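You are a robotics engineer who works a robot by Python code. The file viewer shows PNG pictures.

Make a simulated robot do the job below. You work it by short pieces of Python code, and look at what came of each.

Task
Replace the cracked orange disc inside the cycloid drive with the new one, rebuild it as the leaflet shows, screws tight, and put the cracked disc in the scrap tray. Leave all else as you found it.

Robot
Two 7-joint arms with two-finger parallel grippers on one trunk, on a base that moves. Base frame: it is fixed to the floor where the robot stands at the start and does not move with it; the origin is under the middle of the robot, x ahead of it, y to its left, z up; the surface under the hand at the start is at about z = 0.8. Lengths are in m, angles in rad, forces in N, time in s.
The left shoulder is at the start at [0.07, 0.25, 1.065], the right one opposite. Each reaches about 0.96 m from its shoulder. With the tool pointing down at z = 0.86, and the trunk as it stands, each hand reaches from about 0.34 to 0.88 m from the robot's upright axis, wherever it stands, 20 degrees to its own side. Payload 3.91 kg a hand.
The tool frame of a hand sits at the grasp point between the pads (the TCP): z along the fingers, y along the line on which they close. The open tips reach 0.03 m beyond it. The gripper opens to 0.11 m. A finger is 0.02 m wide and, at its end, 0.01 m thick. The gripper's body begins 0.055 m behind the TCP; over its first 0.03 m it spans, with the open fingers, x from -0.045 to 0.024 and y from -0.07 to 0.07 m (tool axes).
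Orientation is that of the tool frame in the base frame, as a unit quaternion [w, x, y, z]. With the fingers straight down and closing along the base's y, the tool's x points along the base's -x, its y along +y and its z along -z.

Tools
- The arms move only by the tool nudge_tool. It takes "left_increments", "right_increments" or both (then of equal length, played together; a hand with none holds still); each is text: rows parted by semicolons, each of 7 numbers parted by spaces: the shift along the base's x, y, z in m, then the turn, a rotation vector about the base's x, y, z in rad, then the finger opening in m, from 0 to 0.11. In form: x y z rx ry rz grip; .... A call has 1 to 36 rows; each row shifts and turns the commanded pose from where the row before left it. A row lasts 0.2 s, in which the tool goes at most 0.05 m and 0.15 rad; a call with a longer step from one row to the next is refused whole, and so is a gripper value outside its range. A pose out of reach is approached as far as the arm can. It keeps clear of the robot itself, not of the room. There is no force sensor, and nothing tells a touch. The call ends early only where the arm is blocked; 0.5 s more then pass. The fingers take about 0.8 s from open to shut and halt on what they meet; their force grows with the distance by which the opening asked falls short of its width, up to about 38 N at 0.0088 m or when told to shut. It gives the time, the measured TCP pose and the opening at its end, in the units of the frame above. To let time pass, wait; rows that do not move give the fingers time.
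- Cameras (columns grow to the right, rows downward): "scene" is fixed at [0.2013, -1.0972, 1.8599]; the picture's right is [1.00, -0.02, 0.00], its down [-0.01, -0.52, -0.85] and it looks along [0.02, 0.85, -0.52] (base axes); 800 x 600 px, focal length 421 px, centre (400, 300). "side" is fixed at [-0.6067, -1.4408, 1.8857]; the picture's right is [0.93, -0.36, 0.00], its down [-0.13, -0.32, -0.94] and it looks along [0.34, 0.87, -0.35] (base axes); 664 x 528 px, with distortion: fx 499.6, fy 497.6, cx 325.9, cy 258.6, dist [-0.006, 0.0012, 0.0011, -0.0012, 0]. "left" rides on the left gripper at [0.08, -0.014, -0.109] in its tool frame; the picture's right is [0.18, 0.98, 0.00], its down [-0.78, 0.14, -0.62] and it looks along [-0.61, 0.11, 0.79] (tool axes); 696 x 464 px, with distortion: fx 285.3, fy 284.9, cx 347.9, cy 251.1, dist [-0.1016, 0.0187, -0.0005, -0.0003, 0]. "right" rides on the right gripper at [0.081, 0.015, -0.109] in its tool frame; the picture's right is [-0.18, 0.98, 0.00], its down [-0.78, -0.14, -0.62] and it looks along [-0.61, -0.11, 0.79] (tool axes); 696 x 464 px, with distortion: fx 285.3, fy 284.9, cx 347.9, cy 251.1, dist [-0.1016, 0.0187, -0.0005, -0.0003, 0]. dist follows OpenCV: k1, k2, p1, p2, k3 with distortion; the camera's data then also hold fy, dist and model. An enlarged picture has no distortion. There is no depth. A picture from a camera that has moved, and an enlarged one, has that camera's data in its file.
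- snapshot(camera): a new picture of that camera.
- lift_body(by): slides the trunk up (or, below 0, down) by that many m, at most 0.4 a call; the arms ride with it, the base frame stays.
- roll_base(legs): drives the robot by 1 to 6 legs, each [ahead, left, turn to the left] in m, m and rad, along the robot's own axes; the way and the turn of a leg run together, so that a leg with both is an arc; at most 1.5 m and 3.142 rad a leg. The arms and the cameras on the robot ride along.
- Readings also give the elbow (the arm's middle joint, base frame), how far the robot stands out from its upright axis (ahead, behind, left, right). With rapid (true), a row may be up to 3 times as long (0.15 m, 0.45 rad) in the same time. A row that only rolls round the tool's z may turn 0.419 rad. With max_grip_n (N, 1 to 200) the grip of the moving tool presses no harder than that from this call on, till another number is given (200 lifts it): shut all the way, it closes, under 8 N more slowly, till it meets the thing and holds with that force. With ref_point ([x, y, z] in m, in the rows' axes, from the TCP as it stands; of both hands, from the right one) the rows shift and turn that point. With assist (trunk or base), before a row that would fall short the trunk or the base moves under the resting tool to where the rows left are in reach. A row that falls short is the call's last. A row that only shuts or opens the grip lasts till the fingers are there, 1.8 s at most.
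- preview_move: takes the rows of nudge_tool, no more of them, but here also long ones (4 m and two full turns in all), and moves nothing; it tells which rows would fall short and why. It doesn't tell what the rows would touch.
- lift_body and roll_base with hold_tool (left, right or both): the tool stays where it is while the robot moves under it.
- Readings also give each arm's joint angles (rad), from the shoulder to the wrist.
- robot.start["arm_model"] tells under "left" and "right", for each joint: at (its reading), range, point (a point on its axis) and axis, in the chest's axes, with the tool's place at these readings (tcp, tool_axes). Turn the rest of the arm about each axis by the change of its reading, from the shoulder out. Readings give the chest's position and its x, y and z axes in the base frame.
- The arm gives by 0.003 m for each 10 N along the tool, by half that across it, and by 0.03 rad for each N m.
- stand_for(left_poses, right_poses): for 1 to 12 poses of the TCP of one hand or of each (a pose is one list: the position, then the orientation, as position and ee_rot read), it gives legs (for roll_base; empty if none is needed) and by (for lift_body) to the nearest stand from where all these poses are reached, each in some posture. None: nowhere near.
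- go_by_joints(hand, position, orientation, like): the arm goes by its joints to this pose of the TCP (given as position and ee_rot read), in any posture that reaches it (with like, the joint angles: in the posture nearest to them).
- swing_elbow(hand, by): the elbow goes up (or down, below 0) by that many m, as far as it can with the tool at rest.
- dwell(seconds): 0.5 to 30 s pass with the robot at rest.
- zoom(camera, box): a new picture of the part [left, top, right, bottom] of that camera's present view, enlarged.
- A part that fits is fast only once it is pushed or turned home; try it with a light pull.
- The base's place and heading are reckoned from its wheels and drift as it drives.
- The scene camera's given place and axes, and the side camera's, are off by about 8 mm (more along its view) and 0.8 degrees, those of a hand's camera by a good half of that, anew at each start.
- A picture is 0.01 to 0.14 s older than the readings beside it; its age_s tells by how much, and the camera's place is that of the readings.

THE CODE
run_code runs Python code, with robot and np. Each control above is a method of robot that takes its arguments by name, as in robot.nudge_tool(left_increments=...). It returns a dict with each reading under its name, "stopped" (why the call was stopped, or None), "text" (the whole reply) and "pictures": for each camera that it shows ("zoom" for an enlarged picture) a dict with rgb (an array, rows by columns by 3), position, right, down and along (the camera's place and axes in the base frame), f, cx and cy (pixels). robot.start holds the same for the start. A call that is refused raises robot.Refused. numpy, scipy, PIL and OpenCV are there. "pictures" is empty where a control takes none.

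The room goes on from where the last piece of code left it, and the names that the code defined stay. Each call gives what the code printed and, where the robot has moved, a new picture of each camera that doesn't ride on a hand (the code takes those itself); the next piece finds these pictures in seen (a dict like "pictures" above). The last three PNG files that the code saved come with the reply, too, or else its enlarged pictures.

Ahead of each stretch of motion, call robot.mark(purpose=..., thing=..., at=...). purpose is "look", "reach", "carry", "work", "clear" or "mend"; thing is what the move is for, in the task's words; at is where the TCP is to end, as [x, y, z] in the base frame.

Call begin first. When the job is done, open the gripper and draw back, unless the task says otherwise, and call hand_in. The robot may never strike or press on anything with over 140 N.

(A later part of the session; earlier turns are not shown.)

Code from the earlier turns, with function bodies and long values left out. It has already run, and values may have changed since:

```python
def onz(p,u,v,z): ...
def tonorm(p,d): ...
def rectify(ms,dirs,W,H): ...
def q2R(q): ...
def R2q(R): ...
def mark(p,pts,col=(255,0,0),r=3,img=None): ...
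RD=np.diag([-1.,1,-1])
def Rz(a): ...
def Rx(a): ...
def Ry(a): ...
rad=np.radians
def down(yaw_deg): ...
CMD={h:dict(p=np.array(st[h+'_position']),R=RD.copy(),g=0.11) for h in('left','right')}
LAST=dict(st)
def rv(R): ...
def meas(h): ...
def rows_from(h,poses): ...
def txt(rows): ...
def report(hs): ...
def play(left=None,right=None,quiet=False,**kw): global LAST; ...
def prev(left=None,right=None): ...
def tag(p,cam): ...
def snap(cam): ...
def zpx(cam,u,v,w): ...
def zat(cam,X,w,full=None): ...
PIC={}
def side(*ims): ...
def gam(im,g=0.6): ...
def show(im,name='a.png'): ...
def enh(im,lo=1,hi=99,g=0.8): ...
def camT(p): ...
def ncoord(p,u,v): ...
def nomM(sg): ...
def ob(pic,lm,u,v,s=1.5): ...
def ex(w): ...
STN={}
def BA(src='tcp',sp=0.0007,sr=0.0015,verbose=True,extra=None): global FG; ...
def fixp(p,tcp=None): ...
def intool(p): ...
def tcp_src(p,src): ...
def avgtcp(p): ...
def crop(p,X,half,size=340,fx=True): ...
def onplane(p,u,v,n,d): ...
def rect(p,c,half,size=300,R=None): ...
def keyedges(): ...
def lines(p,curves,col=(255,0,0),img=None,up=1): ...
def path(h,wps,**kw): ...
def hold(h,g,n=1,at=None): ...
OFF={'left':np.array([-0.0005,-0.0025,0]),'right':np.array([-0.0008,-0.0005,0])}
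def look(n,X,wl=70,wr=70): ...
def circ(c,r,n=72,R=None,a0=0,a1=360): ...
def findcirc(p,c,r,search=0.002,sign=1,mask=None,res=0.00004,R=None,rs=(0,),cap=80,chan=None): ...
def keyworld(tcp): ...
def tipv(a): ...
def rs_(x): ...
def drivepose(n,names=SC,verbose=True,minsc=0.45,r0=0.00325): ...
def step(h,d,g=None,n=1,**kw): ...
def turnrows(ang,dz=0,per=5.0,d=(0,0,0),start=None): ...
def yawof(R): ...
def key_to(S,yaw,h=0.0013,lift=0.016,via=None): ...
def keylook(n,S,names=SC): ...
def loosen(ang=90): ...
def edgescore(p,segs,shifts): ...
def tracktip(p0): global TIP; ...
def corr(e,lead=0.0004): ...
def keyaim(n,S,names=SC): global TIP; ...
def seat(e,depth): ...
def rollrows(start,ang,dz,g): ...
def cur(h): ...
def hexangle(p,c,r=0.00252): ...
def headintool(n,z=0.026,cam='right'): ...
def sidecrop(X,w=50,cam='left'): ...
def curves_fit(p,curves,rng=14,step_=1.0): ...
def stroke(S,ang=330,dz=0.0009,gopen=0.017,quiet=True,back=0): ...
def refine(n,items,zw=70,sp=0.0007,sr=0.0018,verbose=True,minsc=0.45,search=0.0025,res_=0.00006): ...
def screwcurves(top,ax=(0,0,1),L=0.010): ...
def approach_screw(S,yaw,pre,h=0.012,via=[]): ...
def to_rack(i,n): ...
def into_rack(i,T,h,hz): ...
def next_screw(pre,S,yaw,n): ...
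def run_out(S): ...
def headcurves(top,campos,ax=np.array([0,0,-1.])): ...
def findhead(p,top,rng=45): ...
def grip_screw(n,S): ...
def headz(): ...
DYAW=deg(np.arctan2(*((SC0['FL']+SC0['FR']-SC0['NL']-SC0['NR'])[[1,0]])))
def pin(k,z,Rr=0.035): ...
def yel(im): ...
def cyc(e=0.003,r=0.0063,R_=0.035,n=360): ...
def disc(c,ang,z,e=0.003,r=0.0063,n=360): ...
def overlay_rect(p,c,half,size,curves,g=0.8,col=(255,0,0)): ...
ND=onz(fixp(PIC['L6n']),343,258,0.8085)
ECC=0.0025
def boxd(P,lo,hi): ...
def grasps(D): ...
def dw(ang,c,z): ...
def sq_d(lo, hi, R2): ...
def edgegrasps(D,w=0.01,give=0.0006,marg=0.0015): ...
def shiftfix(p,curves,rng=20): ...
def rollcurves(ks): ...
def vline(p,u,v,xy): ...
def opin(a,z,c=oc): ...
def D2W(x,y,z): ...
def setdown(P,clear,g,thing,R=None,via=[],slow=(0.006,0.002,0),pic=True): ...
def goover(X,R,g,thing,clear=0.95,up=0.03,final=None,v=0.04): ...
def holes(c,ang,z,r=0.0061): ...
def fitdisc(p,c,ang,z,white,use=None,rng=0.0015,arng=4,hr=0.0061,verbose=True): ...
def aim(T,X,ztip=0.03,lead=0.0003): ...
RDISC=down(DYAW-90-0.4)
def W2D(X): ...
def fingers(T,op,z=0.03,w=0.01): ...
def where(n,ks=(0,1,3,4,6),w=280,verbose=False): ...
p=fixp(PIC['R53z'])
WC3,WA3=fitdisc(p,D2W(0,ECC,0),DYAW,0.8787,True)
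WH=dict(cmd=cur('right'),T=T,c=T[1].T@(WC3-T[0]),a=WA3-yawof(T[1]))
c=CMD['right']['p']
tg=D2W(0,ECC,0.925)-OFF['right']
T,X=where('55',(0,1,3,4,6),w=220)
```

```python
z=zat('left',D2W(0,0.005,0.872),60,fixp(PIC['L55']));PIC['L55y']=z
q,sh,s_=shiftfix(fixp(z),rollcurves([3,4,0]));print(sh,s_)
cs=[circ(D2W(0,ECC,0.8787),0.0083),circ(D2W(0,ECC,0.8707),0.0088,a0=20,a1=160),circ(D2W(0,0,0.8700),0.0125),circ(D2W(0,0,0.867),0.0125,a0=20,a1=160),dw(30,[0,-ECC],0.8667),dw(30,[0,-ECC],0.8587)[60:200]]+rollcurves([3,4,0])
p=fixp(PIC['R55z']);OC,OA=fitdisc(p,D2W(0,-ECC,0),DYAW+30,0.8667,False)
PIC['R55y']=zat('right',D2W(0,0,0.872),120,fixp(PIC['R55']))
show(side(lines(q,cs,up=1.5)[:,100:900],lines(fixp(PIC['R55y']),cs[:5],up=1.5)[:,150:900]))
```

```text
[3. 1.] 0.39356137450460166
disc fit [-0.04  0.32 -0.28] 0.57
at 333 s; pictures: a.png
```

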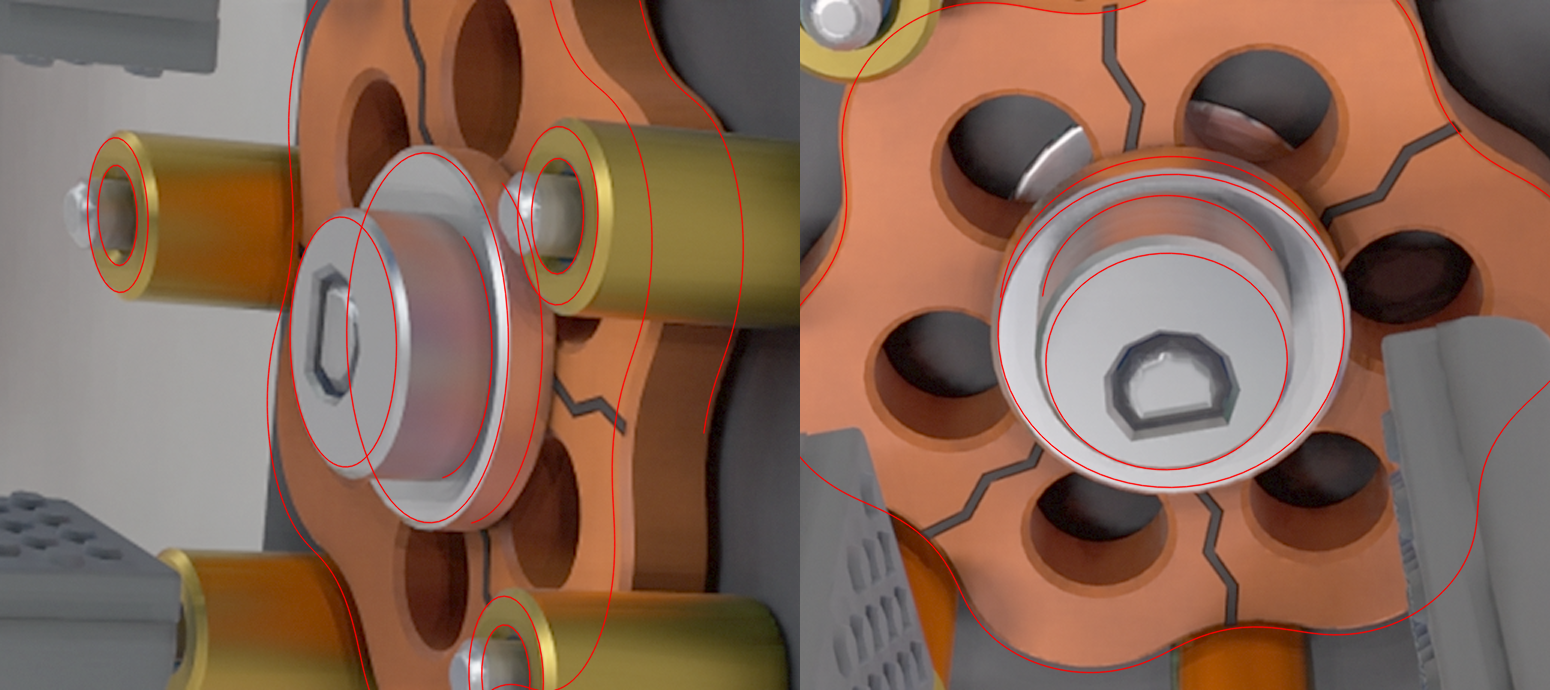

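```python
tgt=aim(T,D2W(0,ECC,0.8718),lead=0.0001)
s=path('right',[(tgt+[0,0,0.012],None,0.027),(tgt,None,0.027)],v=0.008,blend=0.003)
play(right=s+hold('right',0,1,s[-1]),max_grip_n=18)
T,X=where('56',(1,3,4,6),w=140)
CAM=dict(cmd=cur('right'),T=T,c=T[1].T@(D2W(0,ECC,0.8787)-T[0]),pic=zpx('right',345,225,80));print(CAM['c']*1e3)
assert 0.016<LAST['right_opening']<0.018
c=CMD['right']['p']
robot.mark(purpose='carry',thing='upper cam',at=[0.535,-0.085,0.83])
play(right=path('right',[(c+[0,0,0.012],None,0)],v=0.003),quiet=True)
T,X=where('57',(1,3,4,6),w=140)
show(np.vstack([side(gam(PIC['L56z']['rgb']),gam(PIC['R56z']['rgb'])),side(gam(PIC['L57z']['rgb']),gam(PIC['R57z']['rgb']))]))
```

```text
aim [  1.8045   1.7364 -22.991 ]
right t=335.8 pos [0.5106 0.0417 0.9011] err mm [ 0.1 -1.3  1.3] rot mrad [ 3. -0. 13.] open 0.0174 q [1.672, 0.248, -1.606, 1.749, -1.477, 1.539, -0.051]
tip centre in drive [  0.5    2.86 872.17] yaw -89.67 vs cmd [ 0.11 -2.56  2.36] [ 2.2  0.3 12.7]
[-0.3394 -0.5026 23.4728]
tip centre in drive [  0.37   2.87 883.82] yaw -89.69 vs cmd [-0.11 -2.51  2.01] [ 0.8 -2.9 12.3]
at 337 s; pictures: scene, side, a.png
```

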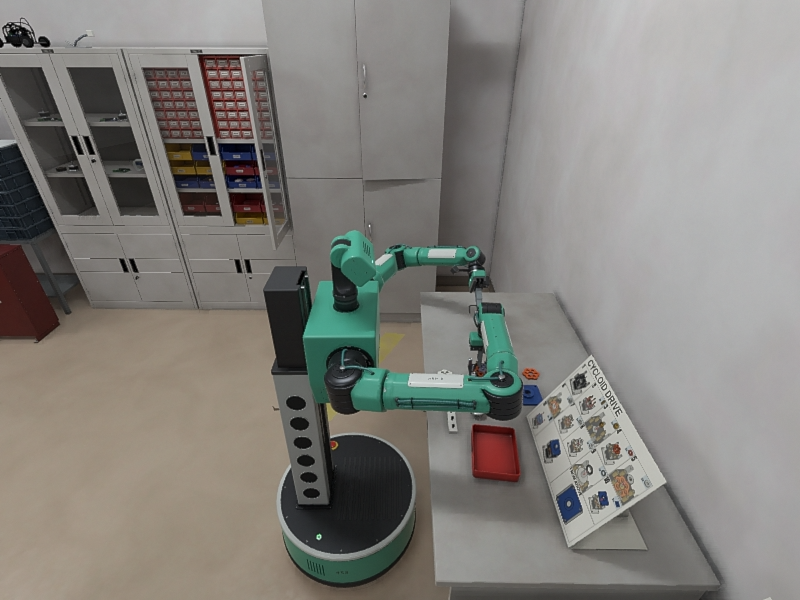

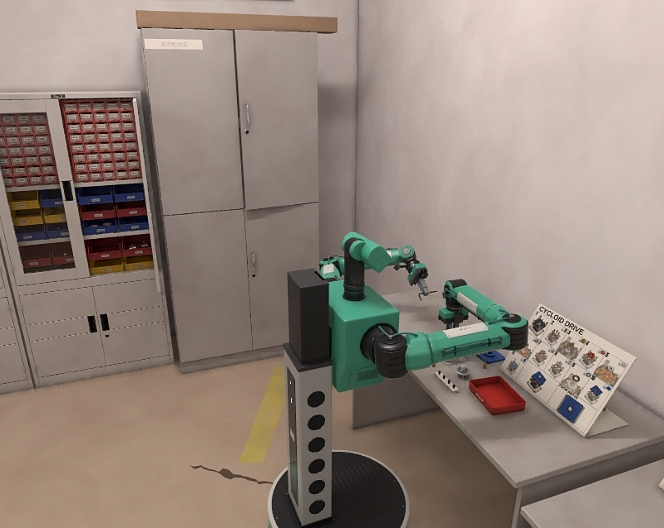

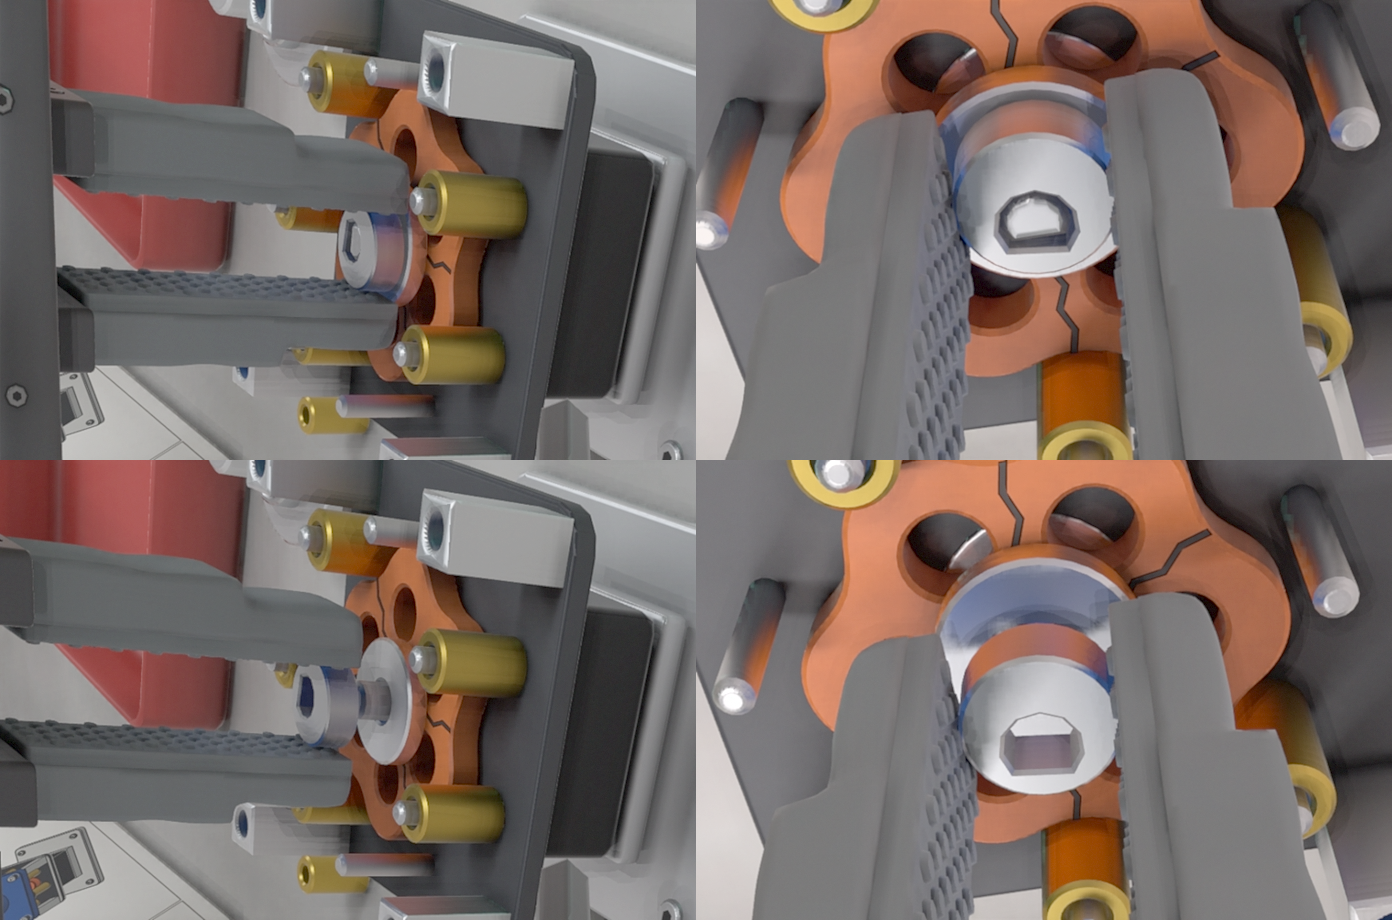

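```python
OFF['right']=np.array([0.0001,-0.0024,0.0022])
CAM['pic_up']=zpx('right',345,225,80)
CAM['set']=setdown([0.535,-0.085,0.8295],0.93,0.027,'upper cam')
tg=D2W(0,0,0.917)-OFF['right']
goover(tg,RDISC,0.035,'washer',clear=0.935,up=0.012,final=tg-[0,0,0.02])
T,X=where('58',(0,1,3,4,6),w=140)
PIC['R58y']=zat('right',D2W(0,0,0.875),70,fixp(PIC['R58']));PIC['L58y']=zat('left',D2W(0,0,0.872),50,fixp(PIC['L58']))
q,sh,s_=shiftfix(fixp(PIC['L58y']),rollcurves([4,0]));print(sh,s_)
cs=[circ(D2W(0,0,0.8705),0.0124),circ(D2W(0,0,0.8705),0.0048),circ(D2W(0,0,0.878),0.0035)]
show(side(lines(q,cs),lines(fixp(PIC['R58y']),cs)));show(side(gam(CAM['set']['pic']['rgb']),gam(CAM['set']['pic2']['rgb']))[::2,::2],'b.png')
```

```text
right t=339.9 pos [ 0.5349 -0.0878  0.8321] err mm [-0.1 -2.8  2.6] rot mrad [-1. -1. 13.] open 0.0169 q [1.562, 0.545, -1.669, 1.868, -1.611, 1.475, -0.223]
set err [-0.6266 -2.3358  3.2461]
right t=343.0 pos [0.5124 0.0377 0.9157] err mm [ 2.5 -2.3  0.9] rot mrad [-1.  1. 13.] open 0.0351 q [1.682, 0.251, -1.59, 1.749, -1.464, 1.562, -0.052]
tip centre in drive [  1.51   0.09 886.13] yaw -89.64 vs cmd [ 1.68 -2.32  1.33] [-1.1  2.2 13.3]
[7.5 0.5] 0.467515673552092
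at 343 s; pictures: scene, side, a.png, b.png
```

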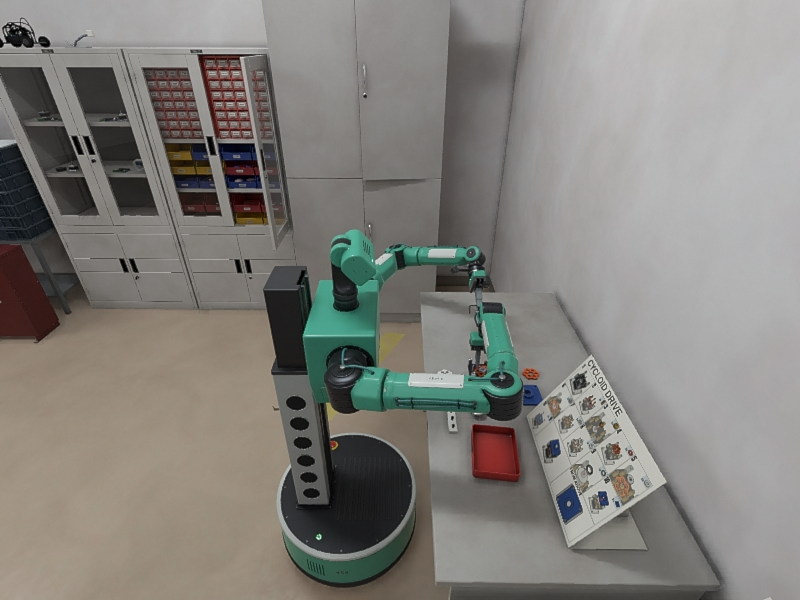

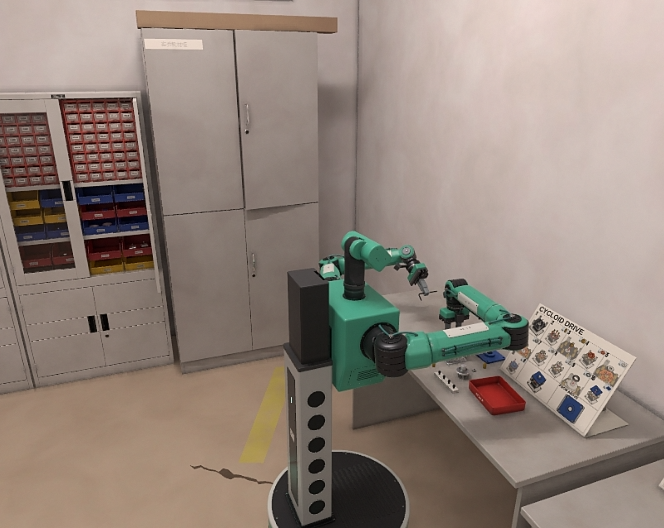

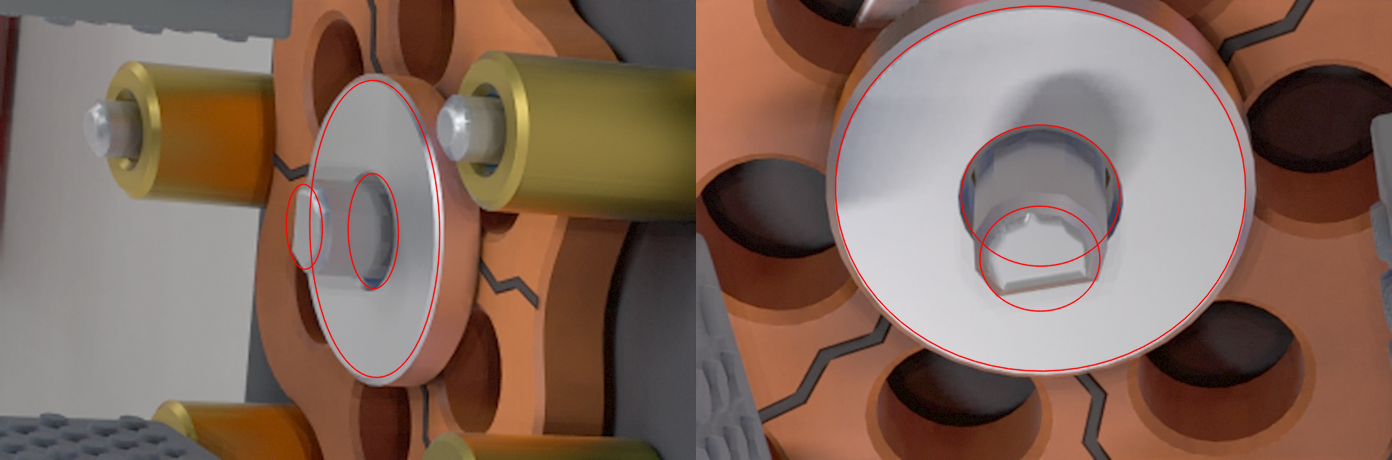

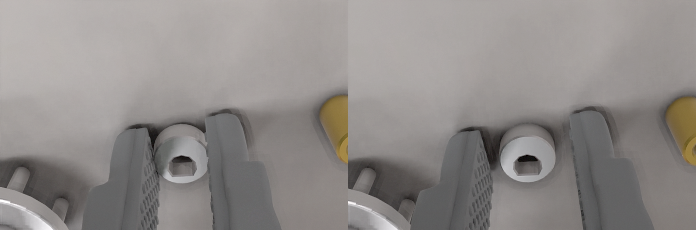

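```python
tgt=aim(T,D2W(0,0,0.8661),lead=0.0002)
s=path('right',[(tgt+[0,0,0.010],None,0.035),(tgt,None,0.035)],v=0.007,blend=0.003)
play(right=s+hold('right',0,1,s[-1]),max_grip_n=15)
T,X=where('59',(1,3,4,6),w=140)
WA_=dict(cmd=cur('right'),T=T,c=T[1].T@(D2W(0,0,0.8705)-T[0]),pic=zpx('right',345,225,100));print(WA_['c']*1e3)
assert 0.023<LAST['right_opening']<0.0262
c=CMD['right']['p']
robot.mark(purpose='carry',thing='washer',at=[0.635,0.135,0.83])
play(right=path('right',[(c+[0,0,0.015],None,0)],v=0.004),quiet=True)
T,X=where('60',(1,3,4,6),w=140)
show(side(gam(PIC['L60z']['rgb']),gam(PIC['R60z']['rgb'])))
```

```text
aim [ -1.5129  -0.0503 -20.0323]
right t=345.2 pos [0.5105 0.0388 0.8968] err mm [ 1.9 -1.2  2. ] rot mrad [-6.  6. 13.] open 0.0248 q [1.656, 0.251, -1.609, 1.756, -1.491, 1.541, -0.047]
tip centre in drive [ -0.52  -0.03 866.73] yaw -89.65 vs cmd [ 1.04 -2.25  1.96] [-4.7  4.8 13. ]
[ 0.0103  0.5033 26.2244]
tip centre in drive [ -0.57   0.14 881.76] yaw -89.66 vs cmd [ 1.01 -2.09  2.  ] [-4.2  5.5 12.9]
at 347 s; pictures: scene, side, a.png
```

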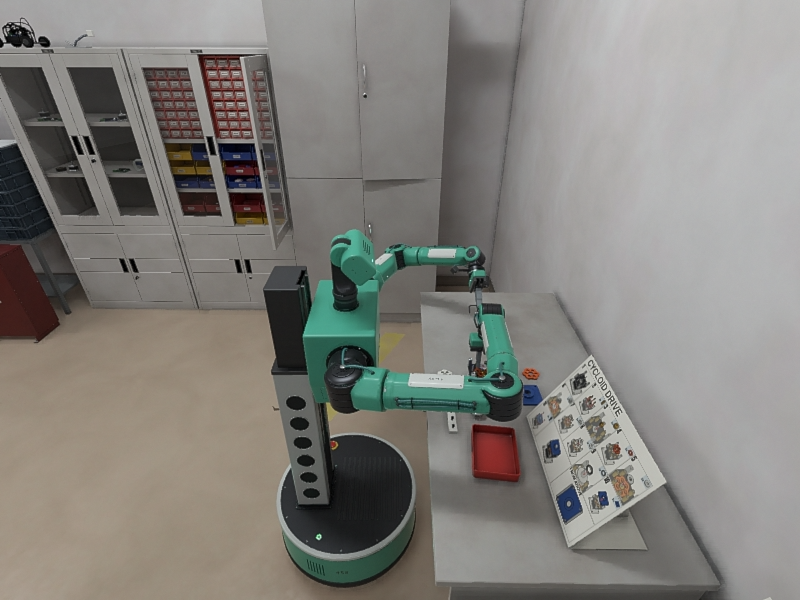

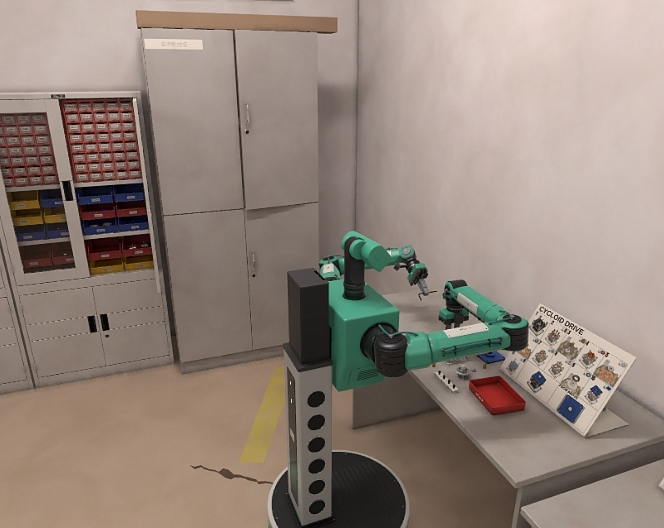

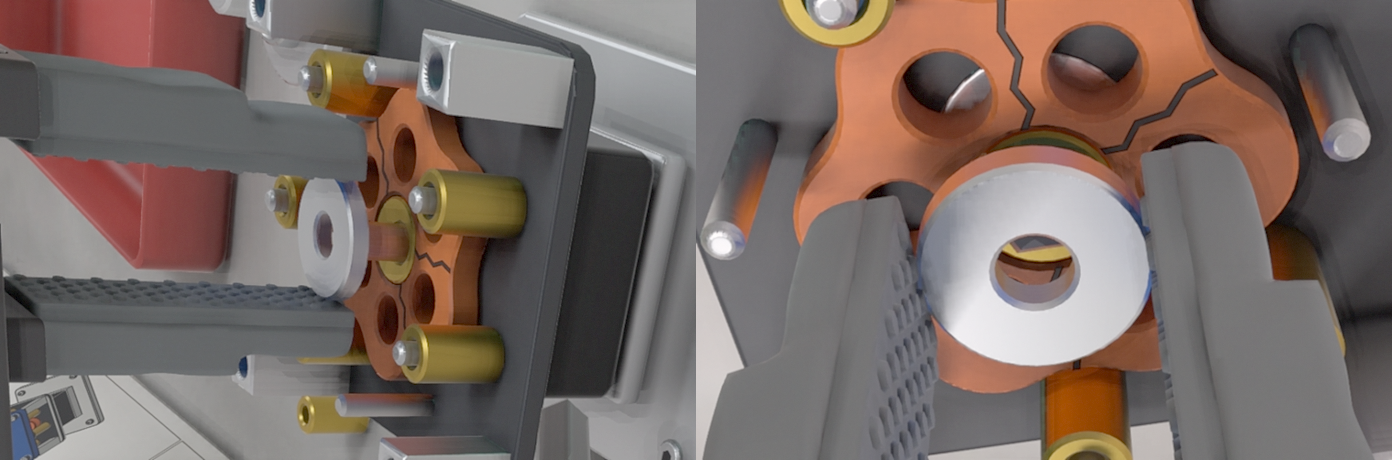

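```python
OFF['right']=np.array([0.0009,-0.0022,0.0021])
WA_['set']=setdown([0.635,0.135,0.8288],0.93,0.036,'washer')
PIC['R61']=snap('right');PIC['R61n']=zat('right',ND,200,fixp(PIC['R61']))
tg=D2W(0,-0.0052,0.917)-OFF['right']
goover(tg,RDISC,0.077,'cracked disc',clear=0.935,up=0.012,final=tg-[0,0,0.028])
T,X=where('62',(0,1,3,4,6),w=260)
p=fixp(PIC['R62z']);OC,OA=fitdisc(p,D2W(0,-ECC,0),DYAW+30,0.8662,False)
T46=STN[('right',PIC['R46']['k'])]
q,sh,s_=shiftfix(fixp(PIC['L46z']),rollcurves([3]));print(sh)
cs=[T46[0]+np.array([[x,0.0205+0.002*(z<0.008),z] for z in(0.03,0.009,0.0079,-0.03)])@T46[1].T for x in(-.01,.01)]+[T46[0]+np.array([[x,0.0112,z] for z in(0.03,-0.03)])@T46[1].T for x in(.01,)]
show(side(lines(q,cs),gam(PIC['R62z']['rgb'])));show(side(gam(WA_['set']['pic2']['rgb']),gam(PIC['R61n']['rgb']))[::2,::2],'b.png')
```

```text
right t=349.5 pos [0.6365 0.1326 0.83  ] err mm [ 1.5 -2.4  1.2] rot mrad [ 0.  3. 10.] open 0.0248 q [1.55, -0.079, -1.662, 1.084, -1.55, 1.478, -0.386]
set err [ 0.6728 -2.0229  1.1692]
right t=352.8 pos [0.5099 0.0337 0.9166] err mm [ 0.9 -0.9  1.7] rot mrad [-1.  1. 13.] open 0.0775 q [1.688, 0.265, -1.588, 1.761, -1.459, 1.562, -0.052]
tip centre in drive [  0.43  -4.52 887.28] yaw -89.66 vs cmd [ 1.38 -1.5   2.38] [-1.   1.  12.9]
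disc fit [-0.1   0.06 -0.18] 0.65
[2.5 1. ]
at 353 s; pictures: scene, side, a.png, b.png
```

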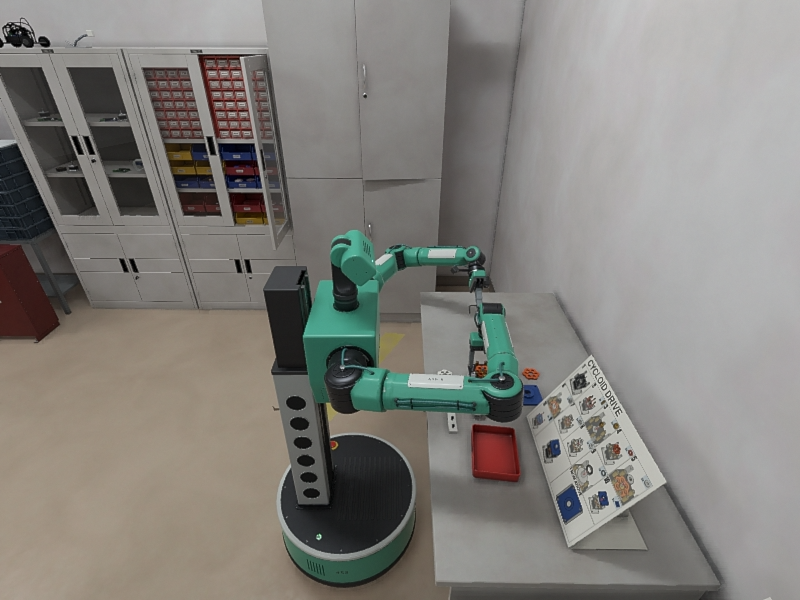

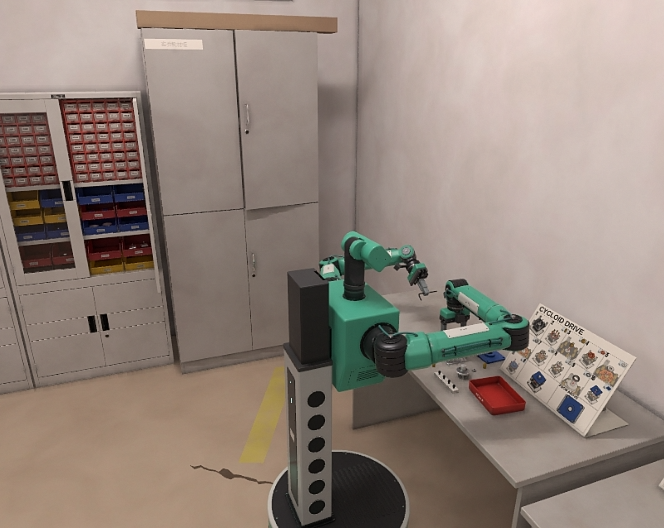

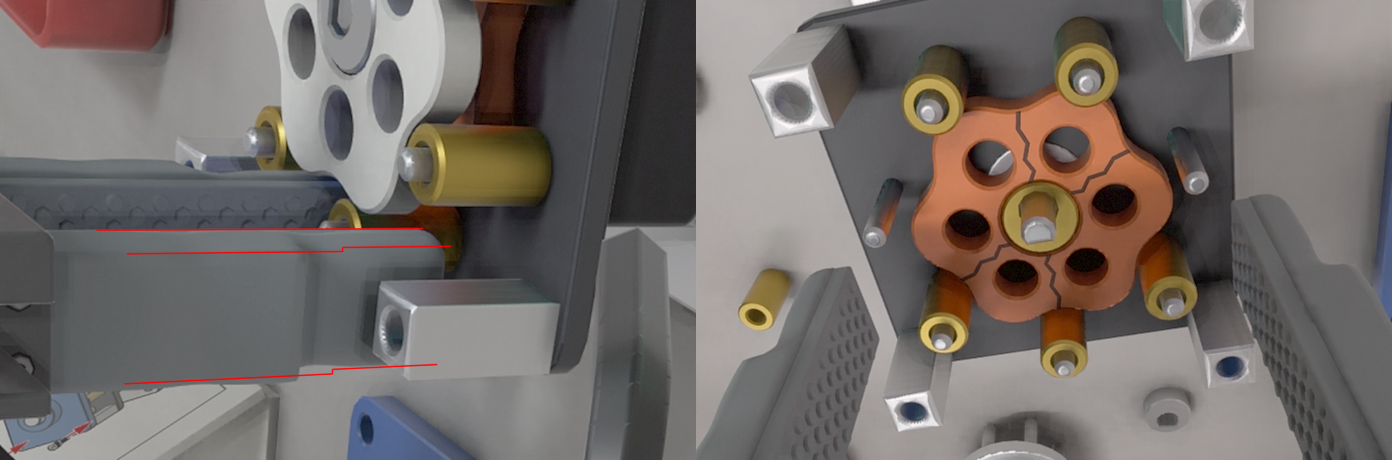

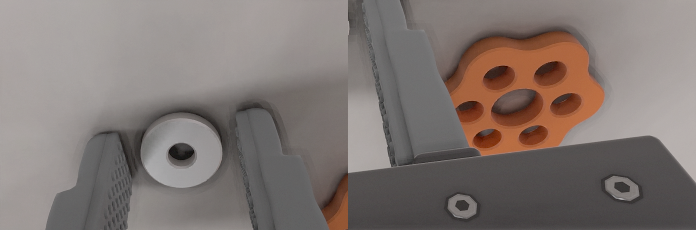

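```python
tgt=aim(T,D2W(0,-0.0053,0.8596),lead=0.0001)
play(right=path('right',[(tgt+[0,0,0.014],None,0.077),(tgt,None,0.077)],v=0.008,blend=0.003))
T,X=where('63',(0,1,3,4,6))
if -0.0059<X[1]<-0.0046 and abs(X[0])<0.0009:
    play(right=hold('right',0),max_grip_n=20)
    T,X=where('64',(0,1,3,4,6))
    show(side(gam(PIC['L64z']['rgb']),gam(PIC['R64z']['rgb'])))
else: show(gam(PIC['R63z']['rgb'])[::2,::2])
```

```text
aim [ -0.4522  -0.7698 -27.6779]
right t=354.0 pos [0.5109 0.031  0.8894] err mm [ 2.3 -3.   2.2] rot mrad [ 0.  3. 13.] open 0.0775 q [1.649, 0.267, -1.616, 1.768, -1.503, 1.532, -0.049]
tip centre in drive [  0.39  -5.96 859.72] yaw -89.62 vs cmd [ 1.69 -2.28  2.5 ] [-0.6  2.3 13.6]
at 354 s; pictures: scene, side, a.png
```

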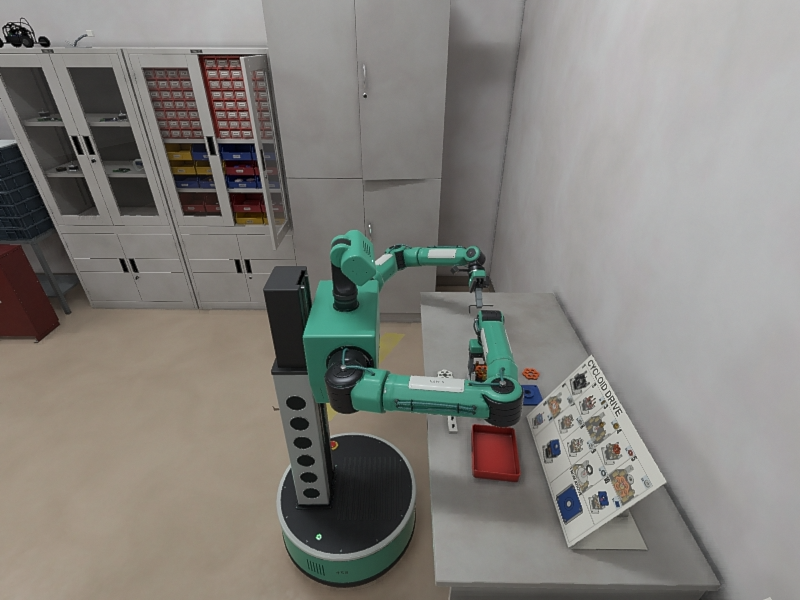

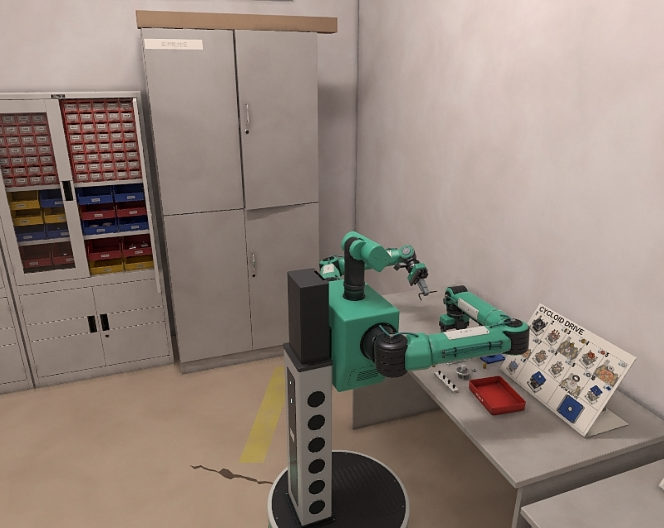

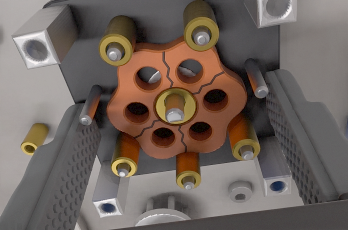

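```python
step('right',[-0.0001,0.0007,0],n=1,quiet=True)
T,X=where('63',(0,1,3,4,6))
if -0.0059<X[1]<-0.0045 and abs(X[0])<0.0011:
    play(right=hold('right',0),max_grip_n=20)
    T,X=where('64',(0,1,3,4,6))
    show(side(gam(PIC['L64z']['rgb']),gam(PIC['R64z']['rgb'])))
else: show(gam(PIC['R63z']['rgb'])[::2,::2])
```

```text
tip centre in drive [  0.26  -4.88 860.06] yaw -89.60 vs cmd [ 1.67 -1.9   2.84] [-0.5  1.7 13.9]
right t=355.8 pos [0.5103 0.033  0.89  ] err mm [ 1.8 -1.7  2.8] rot mrad [ 0.  6. 10.] open 0.0609 q [1.649, 0.267, -1.614, 1.766, -1.499, 1.532, -0.051]
tip centre in drive [  0.13  -5.08 860.35] yaw -89.64 vs cmd [ 1.64 -2.12  3.13] [ 0.2  5.2 13.2]
at 356 s; pictures: scene, side, a.png
```

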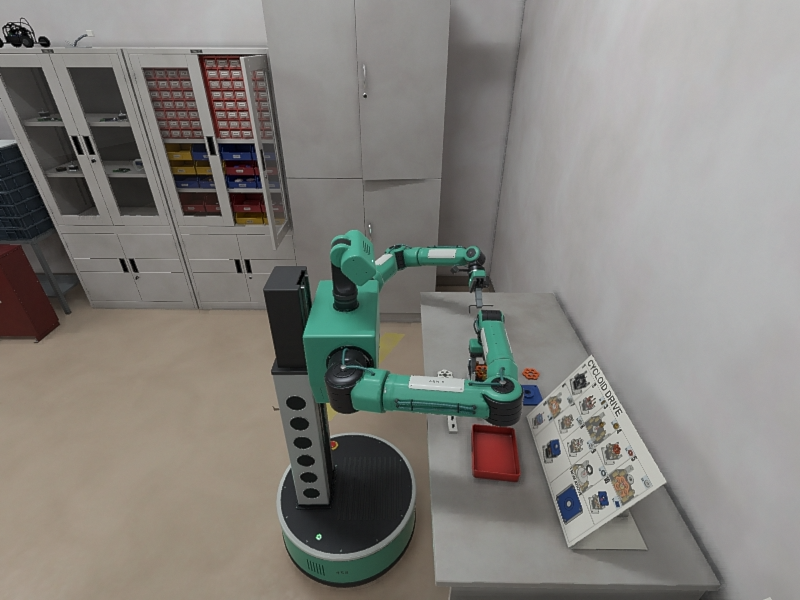

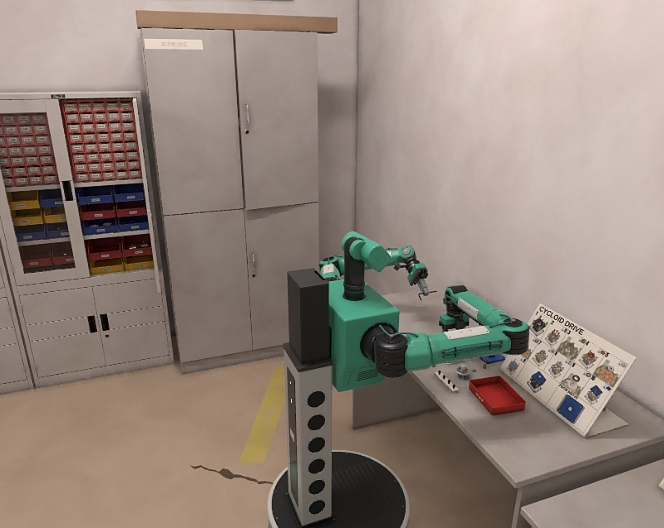

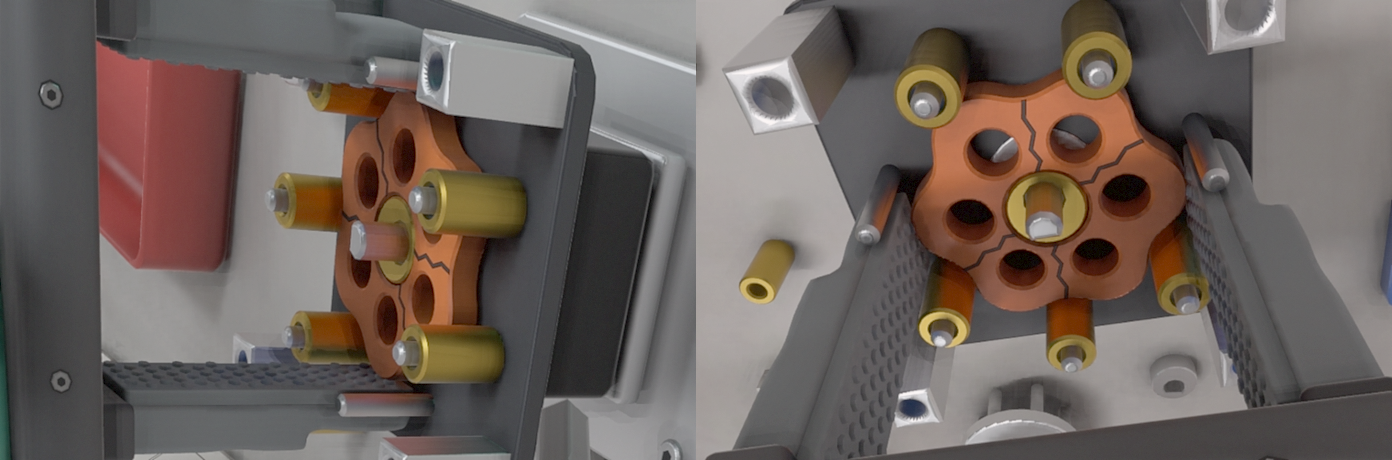

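```python
p=fixp(PIC['R64z']);OC3,OA3=fitdisc(p,D2W(0,-ECC,0),DYAW+30,0.8662,False)
OR=dict(cmd=cur('right'),T=T,c=T[1].T@(OC3-T[0]),a=OA3-yawof(T[1]));print(OR['c']*1e3,OR['a'])
c=CMD['right']['p']
robot.mark(purpose='carry',thing='cracked disc',at=[0.495,-0.265,0.835])
play(right=[(c+[0,y,z],CMD['right']['R'],0) for y,z in((.0001,.001),(.0002,.003),(.0002,.006),(.0002,.009),(.0002,.012))],quiet=True)
T,X=where('65',(0,1,3,4,6))
show(side(gam(PIC['L65z']['rgb']),gam(PIC['R65z']['rgb'])))
```

```text
disc fit [-0.   -0.01 -0.16] 0.64
[ 2.5662 -0.1401 24.1554] 119.47872578199882
tip centre in drive [ -0.84  -4.96 870.83] yaw -89.79 vs cmd [ 0.46 -2.08  1.61] [-2.9 -2.1 10.7]
at 357 s; pictures: scene, side, a.png
```

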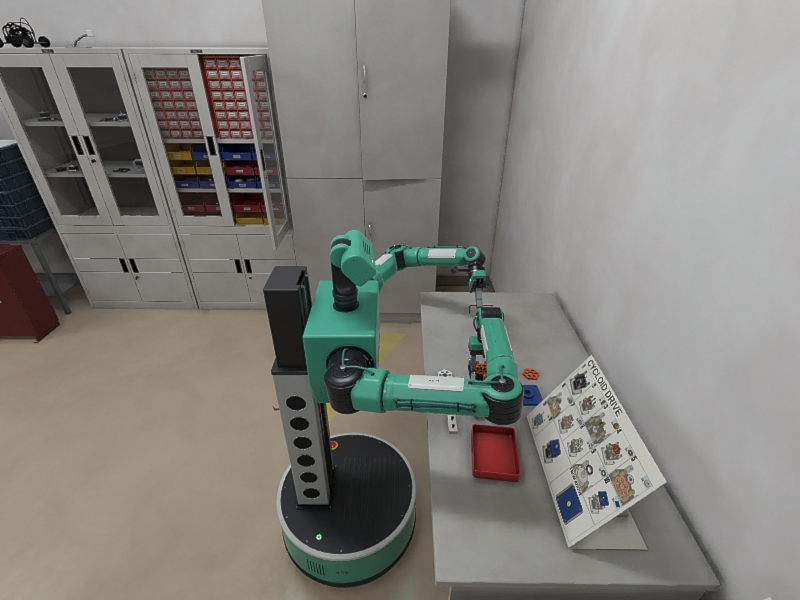

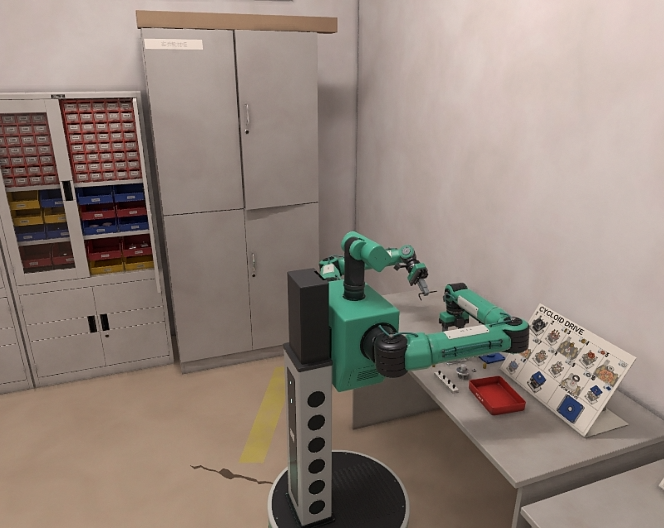

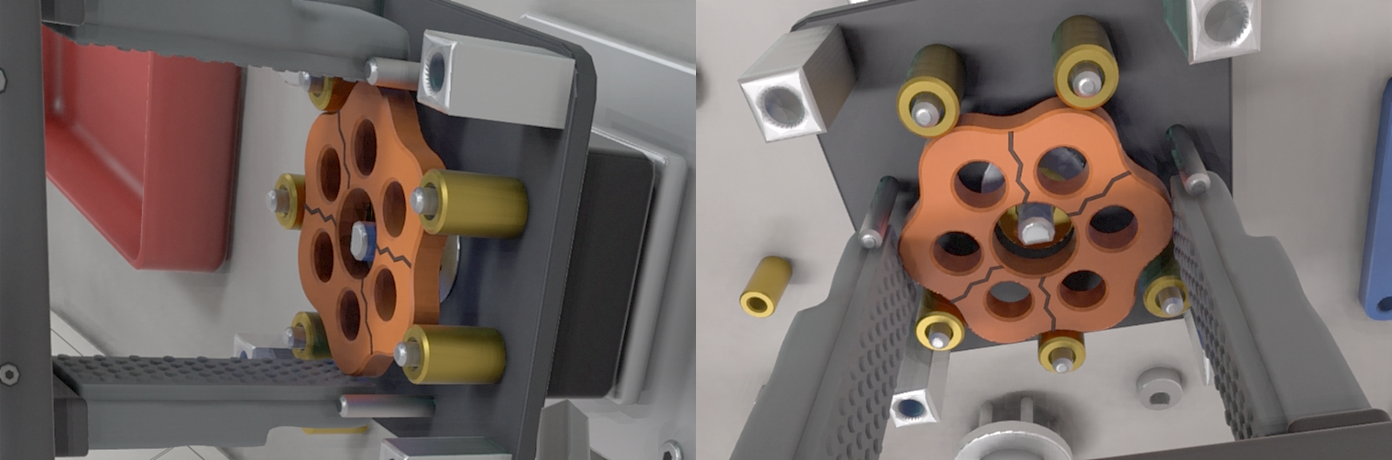

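```python
c=CMD['right']['p']
play(right=[(c+[x,0,z],CMD['right']['R'],0) for x,z in((.0004,.001),(.0006,.004),(.0006,.008),(.0006,.013),(.0006,.02),(.0006,.027))],quiet=True)
look('66',D2W(0,0,0.878),120,0);show(gam(PIC['L66z']['rgb']))
print(findcirc(fixp(PIC['L66z']),pin(4,0.879),0.0035,0.004)[0]-pin(4,0.879))
```

```text
[0.0002 0.0012 0.    ]
at 359 s; pictures: scene, side, a.png
```

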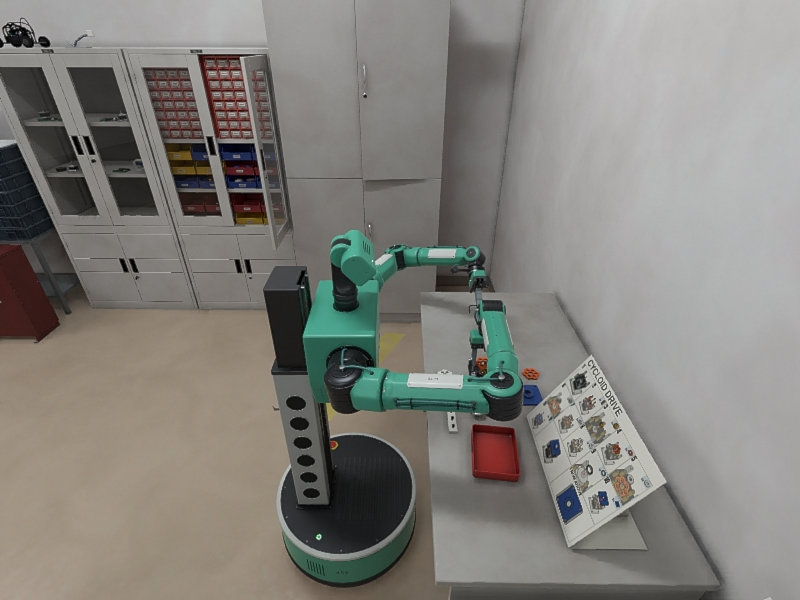

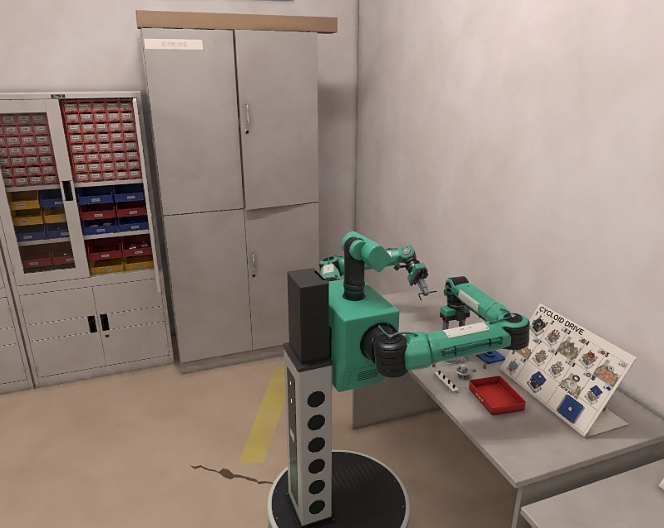

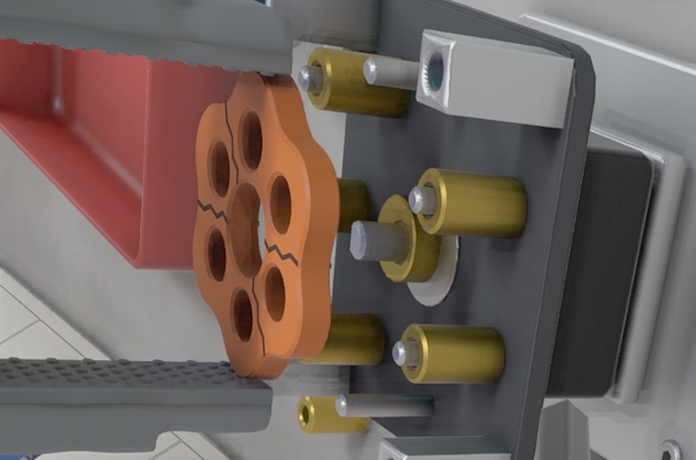

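```python
ZN=0.809
NC,NA=fitdisc(fixp(PIC['L6n']),onz(fixp(PIC['L6n']),343,258,ZN),-6+30,ZN,False,rng=0.002);print(NC,NA-30)
NC2,NA2=fitdisc(fixp(PIC['R61n']),NC,NA,ZN,False,use=[0,1,4],rng=0.003);print(NC2,NA2-30)
rec=setdown([0.492,-0.262,0.8336],0.935,0.071,'cracked disc',R=down(-97))
show(gam(rec['pic2']['rgb'])[::2,::2],'b.png')
yawN=NA-30-90-0.7;RN=down(yawN)
NG=NC-Rz(rad(yawN+0.7))@RD@np.array([0.0028,0,0]);tg=np.array([NG[0],NG[1],0.855])-OFF['right']
c=CMD['right']['p']
s=path('right',[(c+[0,0,0.012],None,0.071)],v=0.012,ease=False)
s+=path('right',[(c+[0.005,0.01,0.08],None,0.071),([0.59,-0.07,0.945],None,0.071),(tg+[-0.01,-0.015,0.06],RN,0.074),(tg,RN,0.074)],v=0.045,blend=0.04,start=s[-1])
robot.mark(purpose='reach',thing='new disc',at=list(tg-[0,0,0.023]));play(right=s)
PIC['R67']=snap('right');PIC['R67z']=zpx('right',348,200,220);show(gam(PIC['R67z']['rgb']))
NC3,NA3=fitdisc(fixp(PIC['R67z']),NC,NA,ZN,False,rng=0.003);print(NC3,NA3-30)
```

```text
disc fit [0.9  0.   0.09] 0.8
[0.7023 0.0849 0.809 ] -5.907272759072679
disc fit [ 0.87  1.85 -0.11] 0.68
[0.7032 0.0867 0.809 ] -6.0188629103462254
right t=362.4 pos [ 0.4911 -0.2639  0.8361] err mm [-0.9 -1.9  2.5] rot mrad [-1.  1. 12.] open 0.0609 q [1.562, 1.016, -1.67, 2.089, -1.627, 1.484, -0.38]
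set err [-0.6507 -1.9413  2.7451]
right t=366.4 pos [0.7028 0.0843 0.8554] err mm [ 1.7 -0.   2.5] rot mrad [-1.  1. 11.] open 0.0736 q [1.567, -0.056, -1.627, 0.895, -1.539, 1.525, -0.515]
disc fit [ 1.61  2.55 -0.19] 0.85
[0.7039 0.0874 0.809 ] -6.094027945299402
at 366 s; pictures: scene, side, b.png, a.png
```

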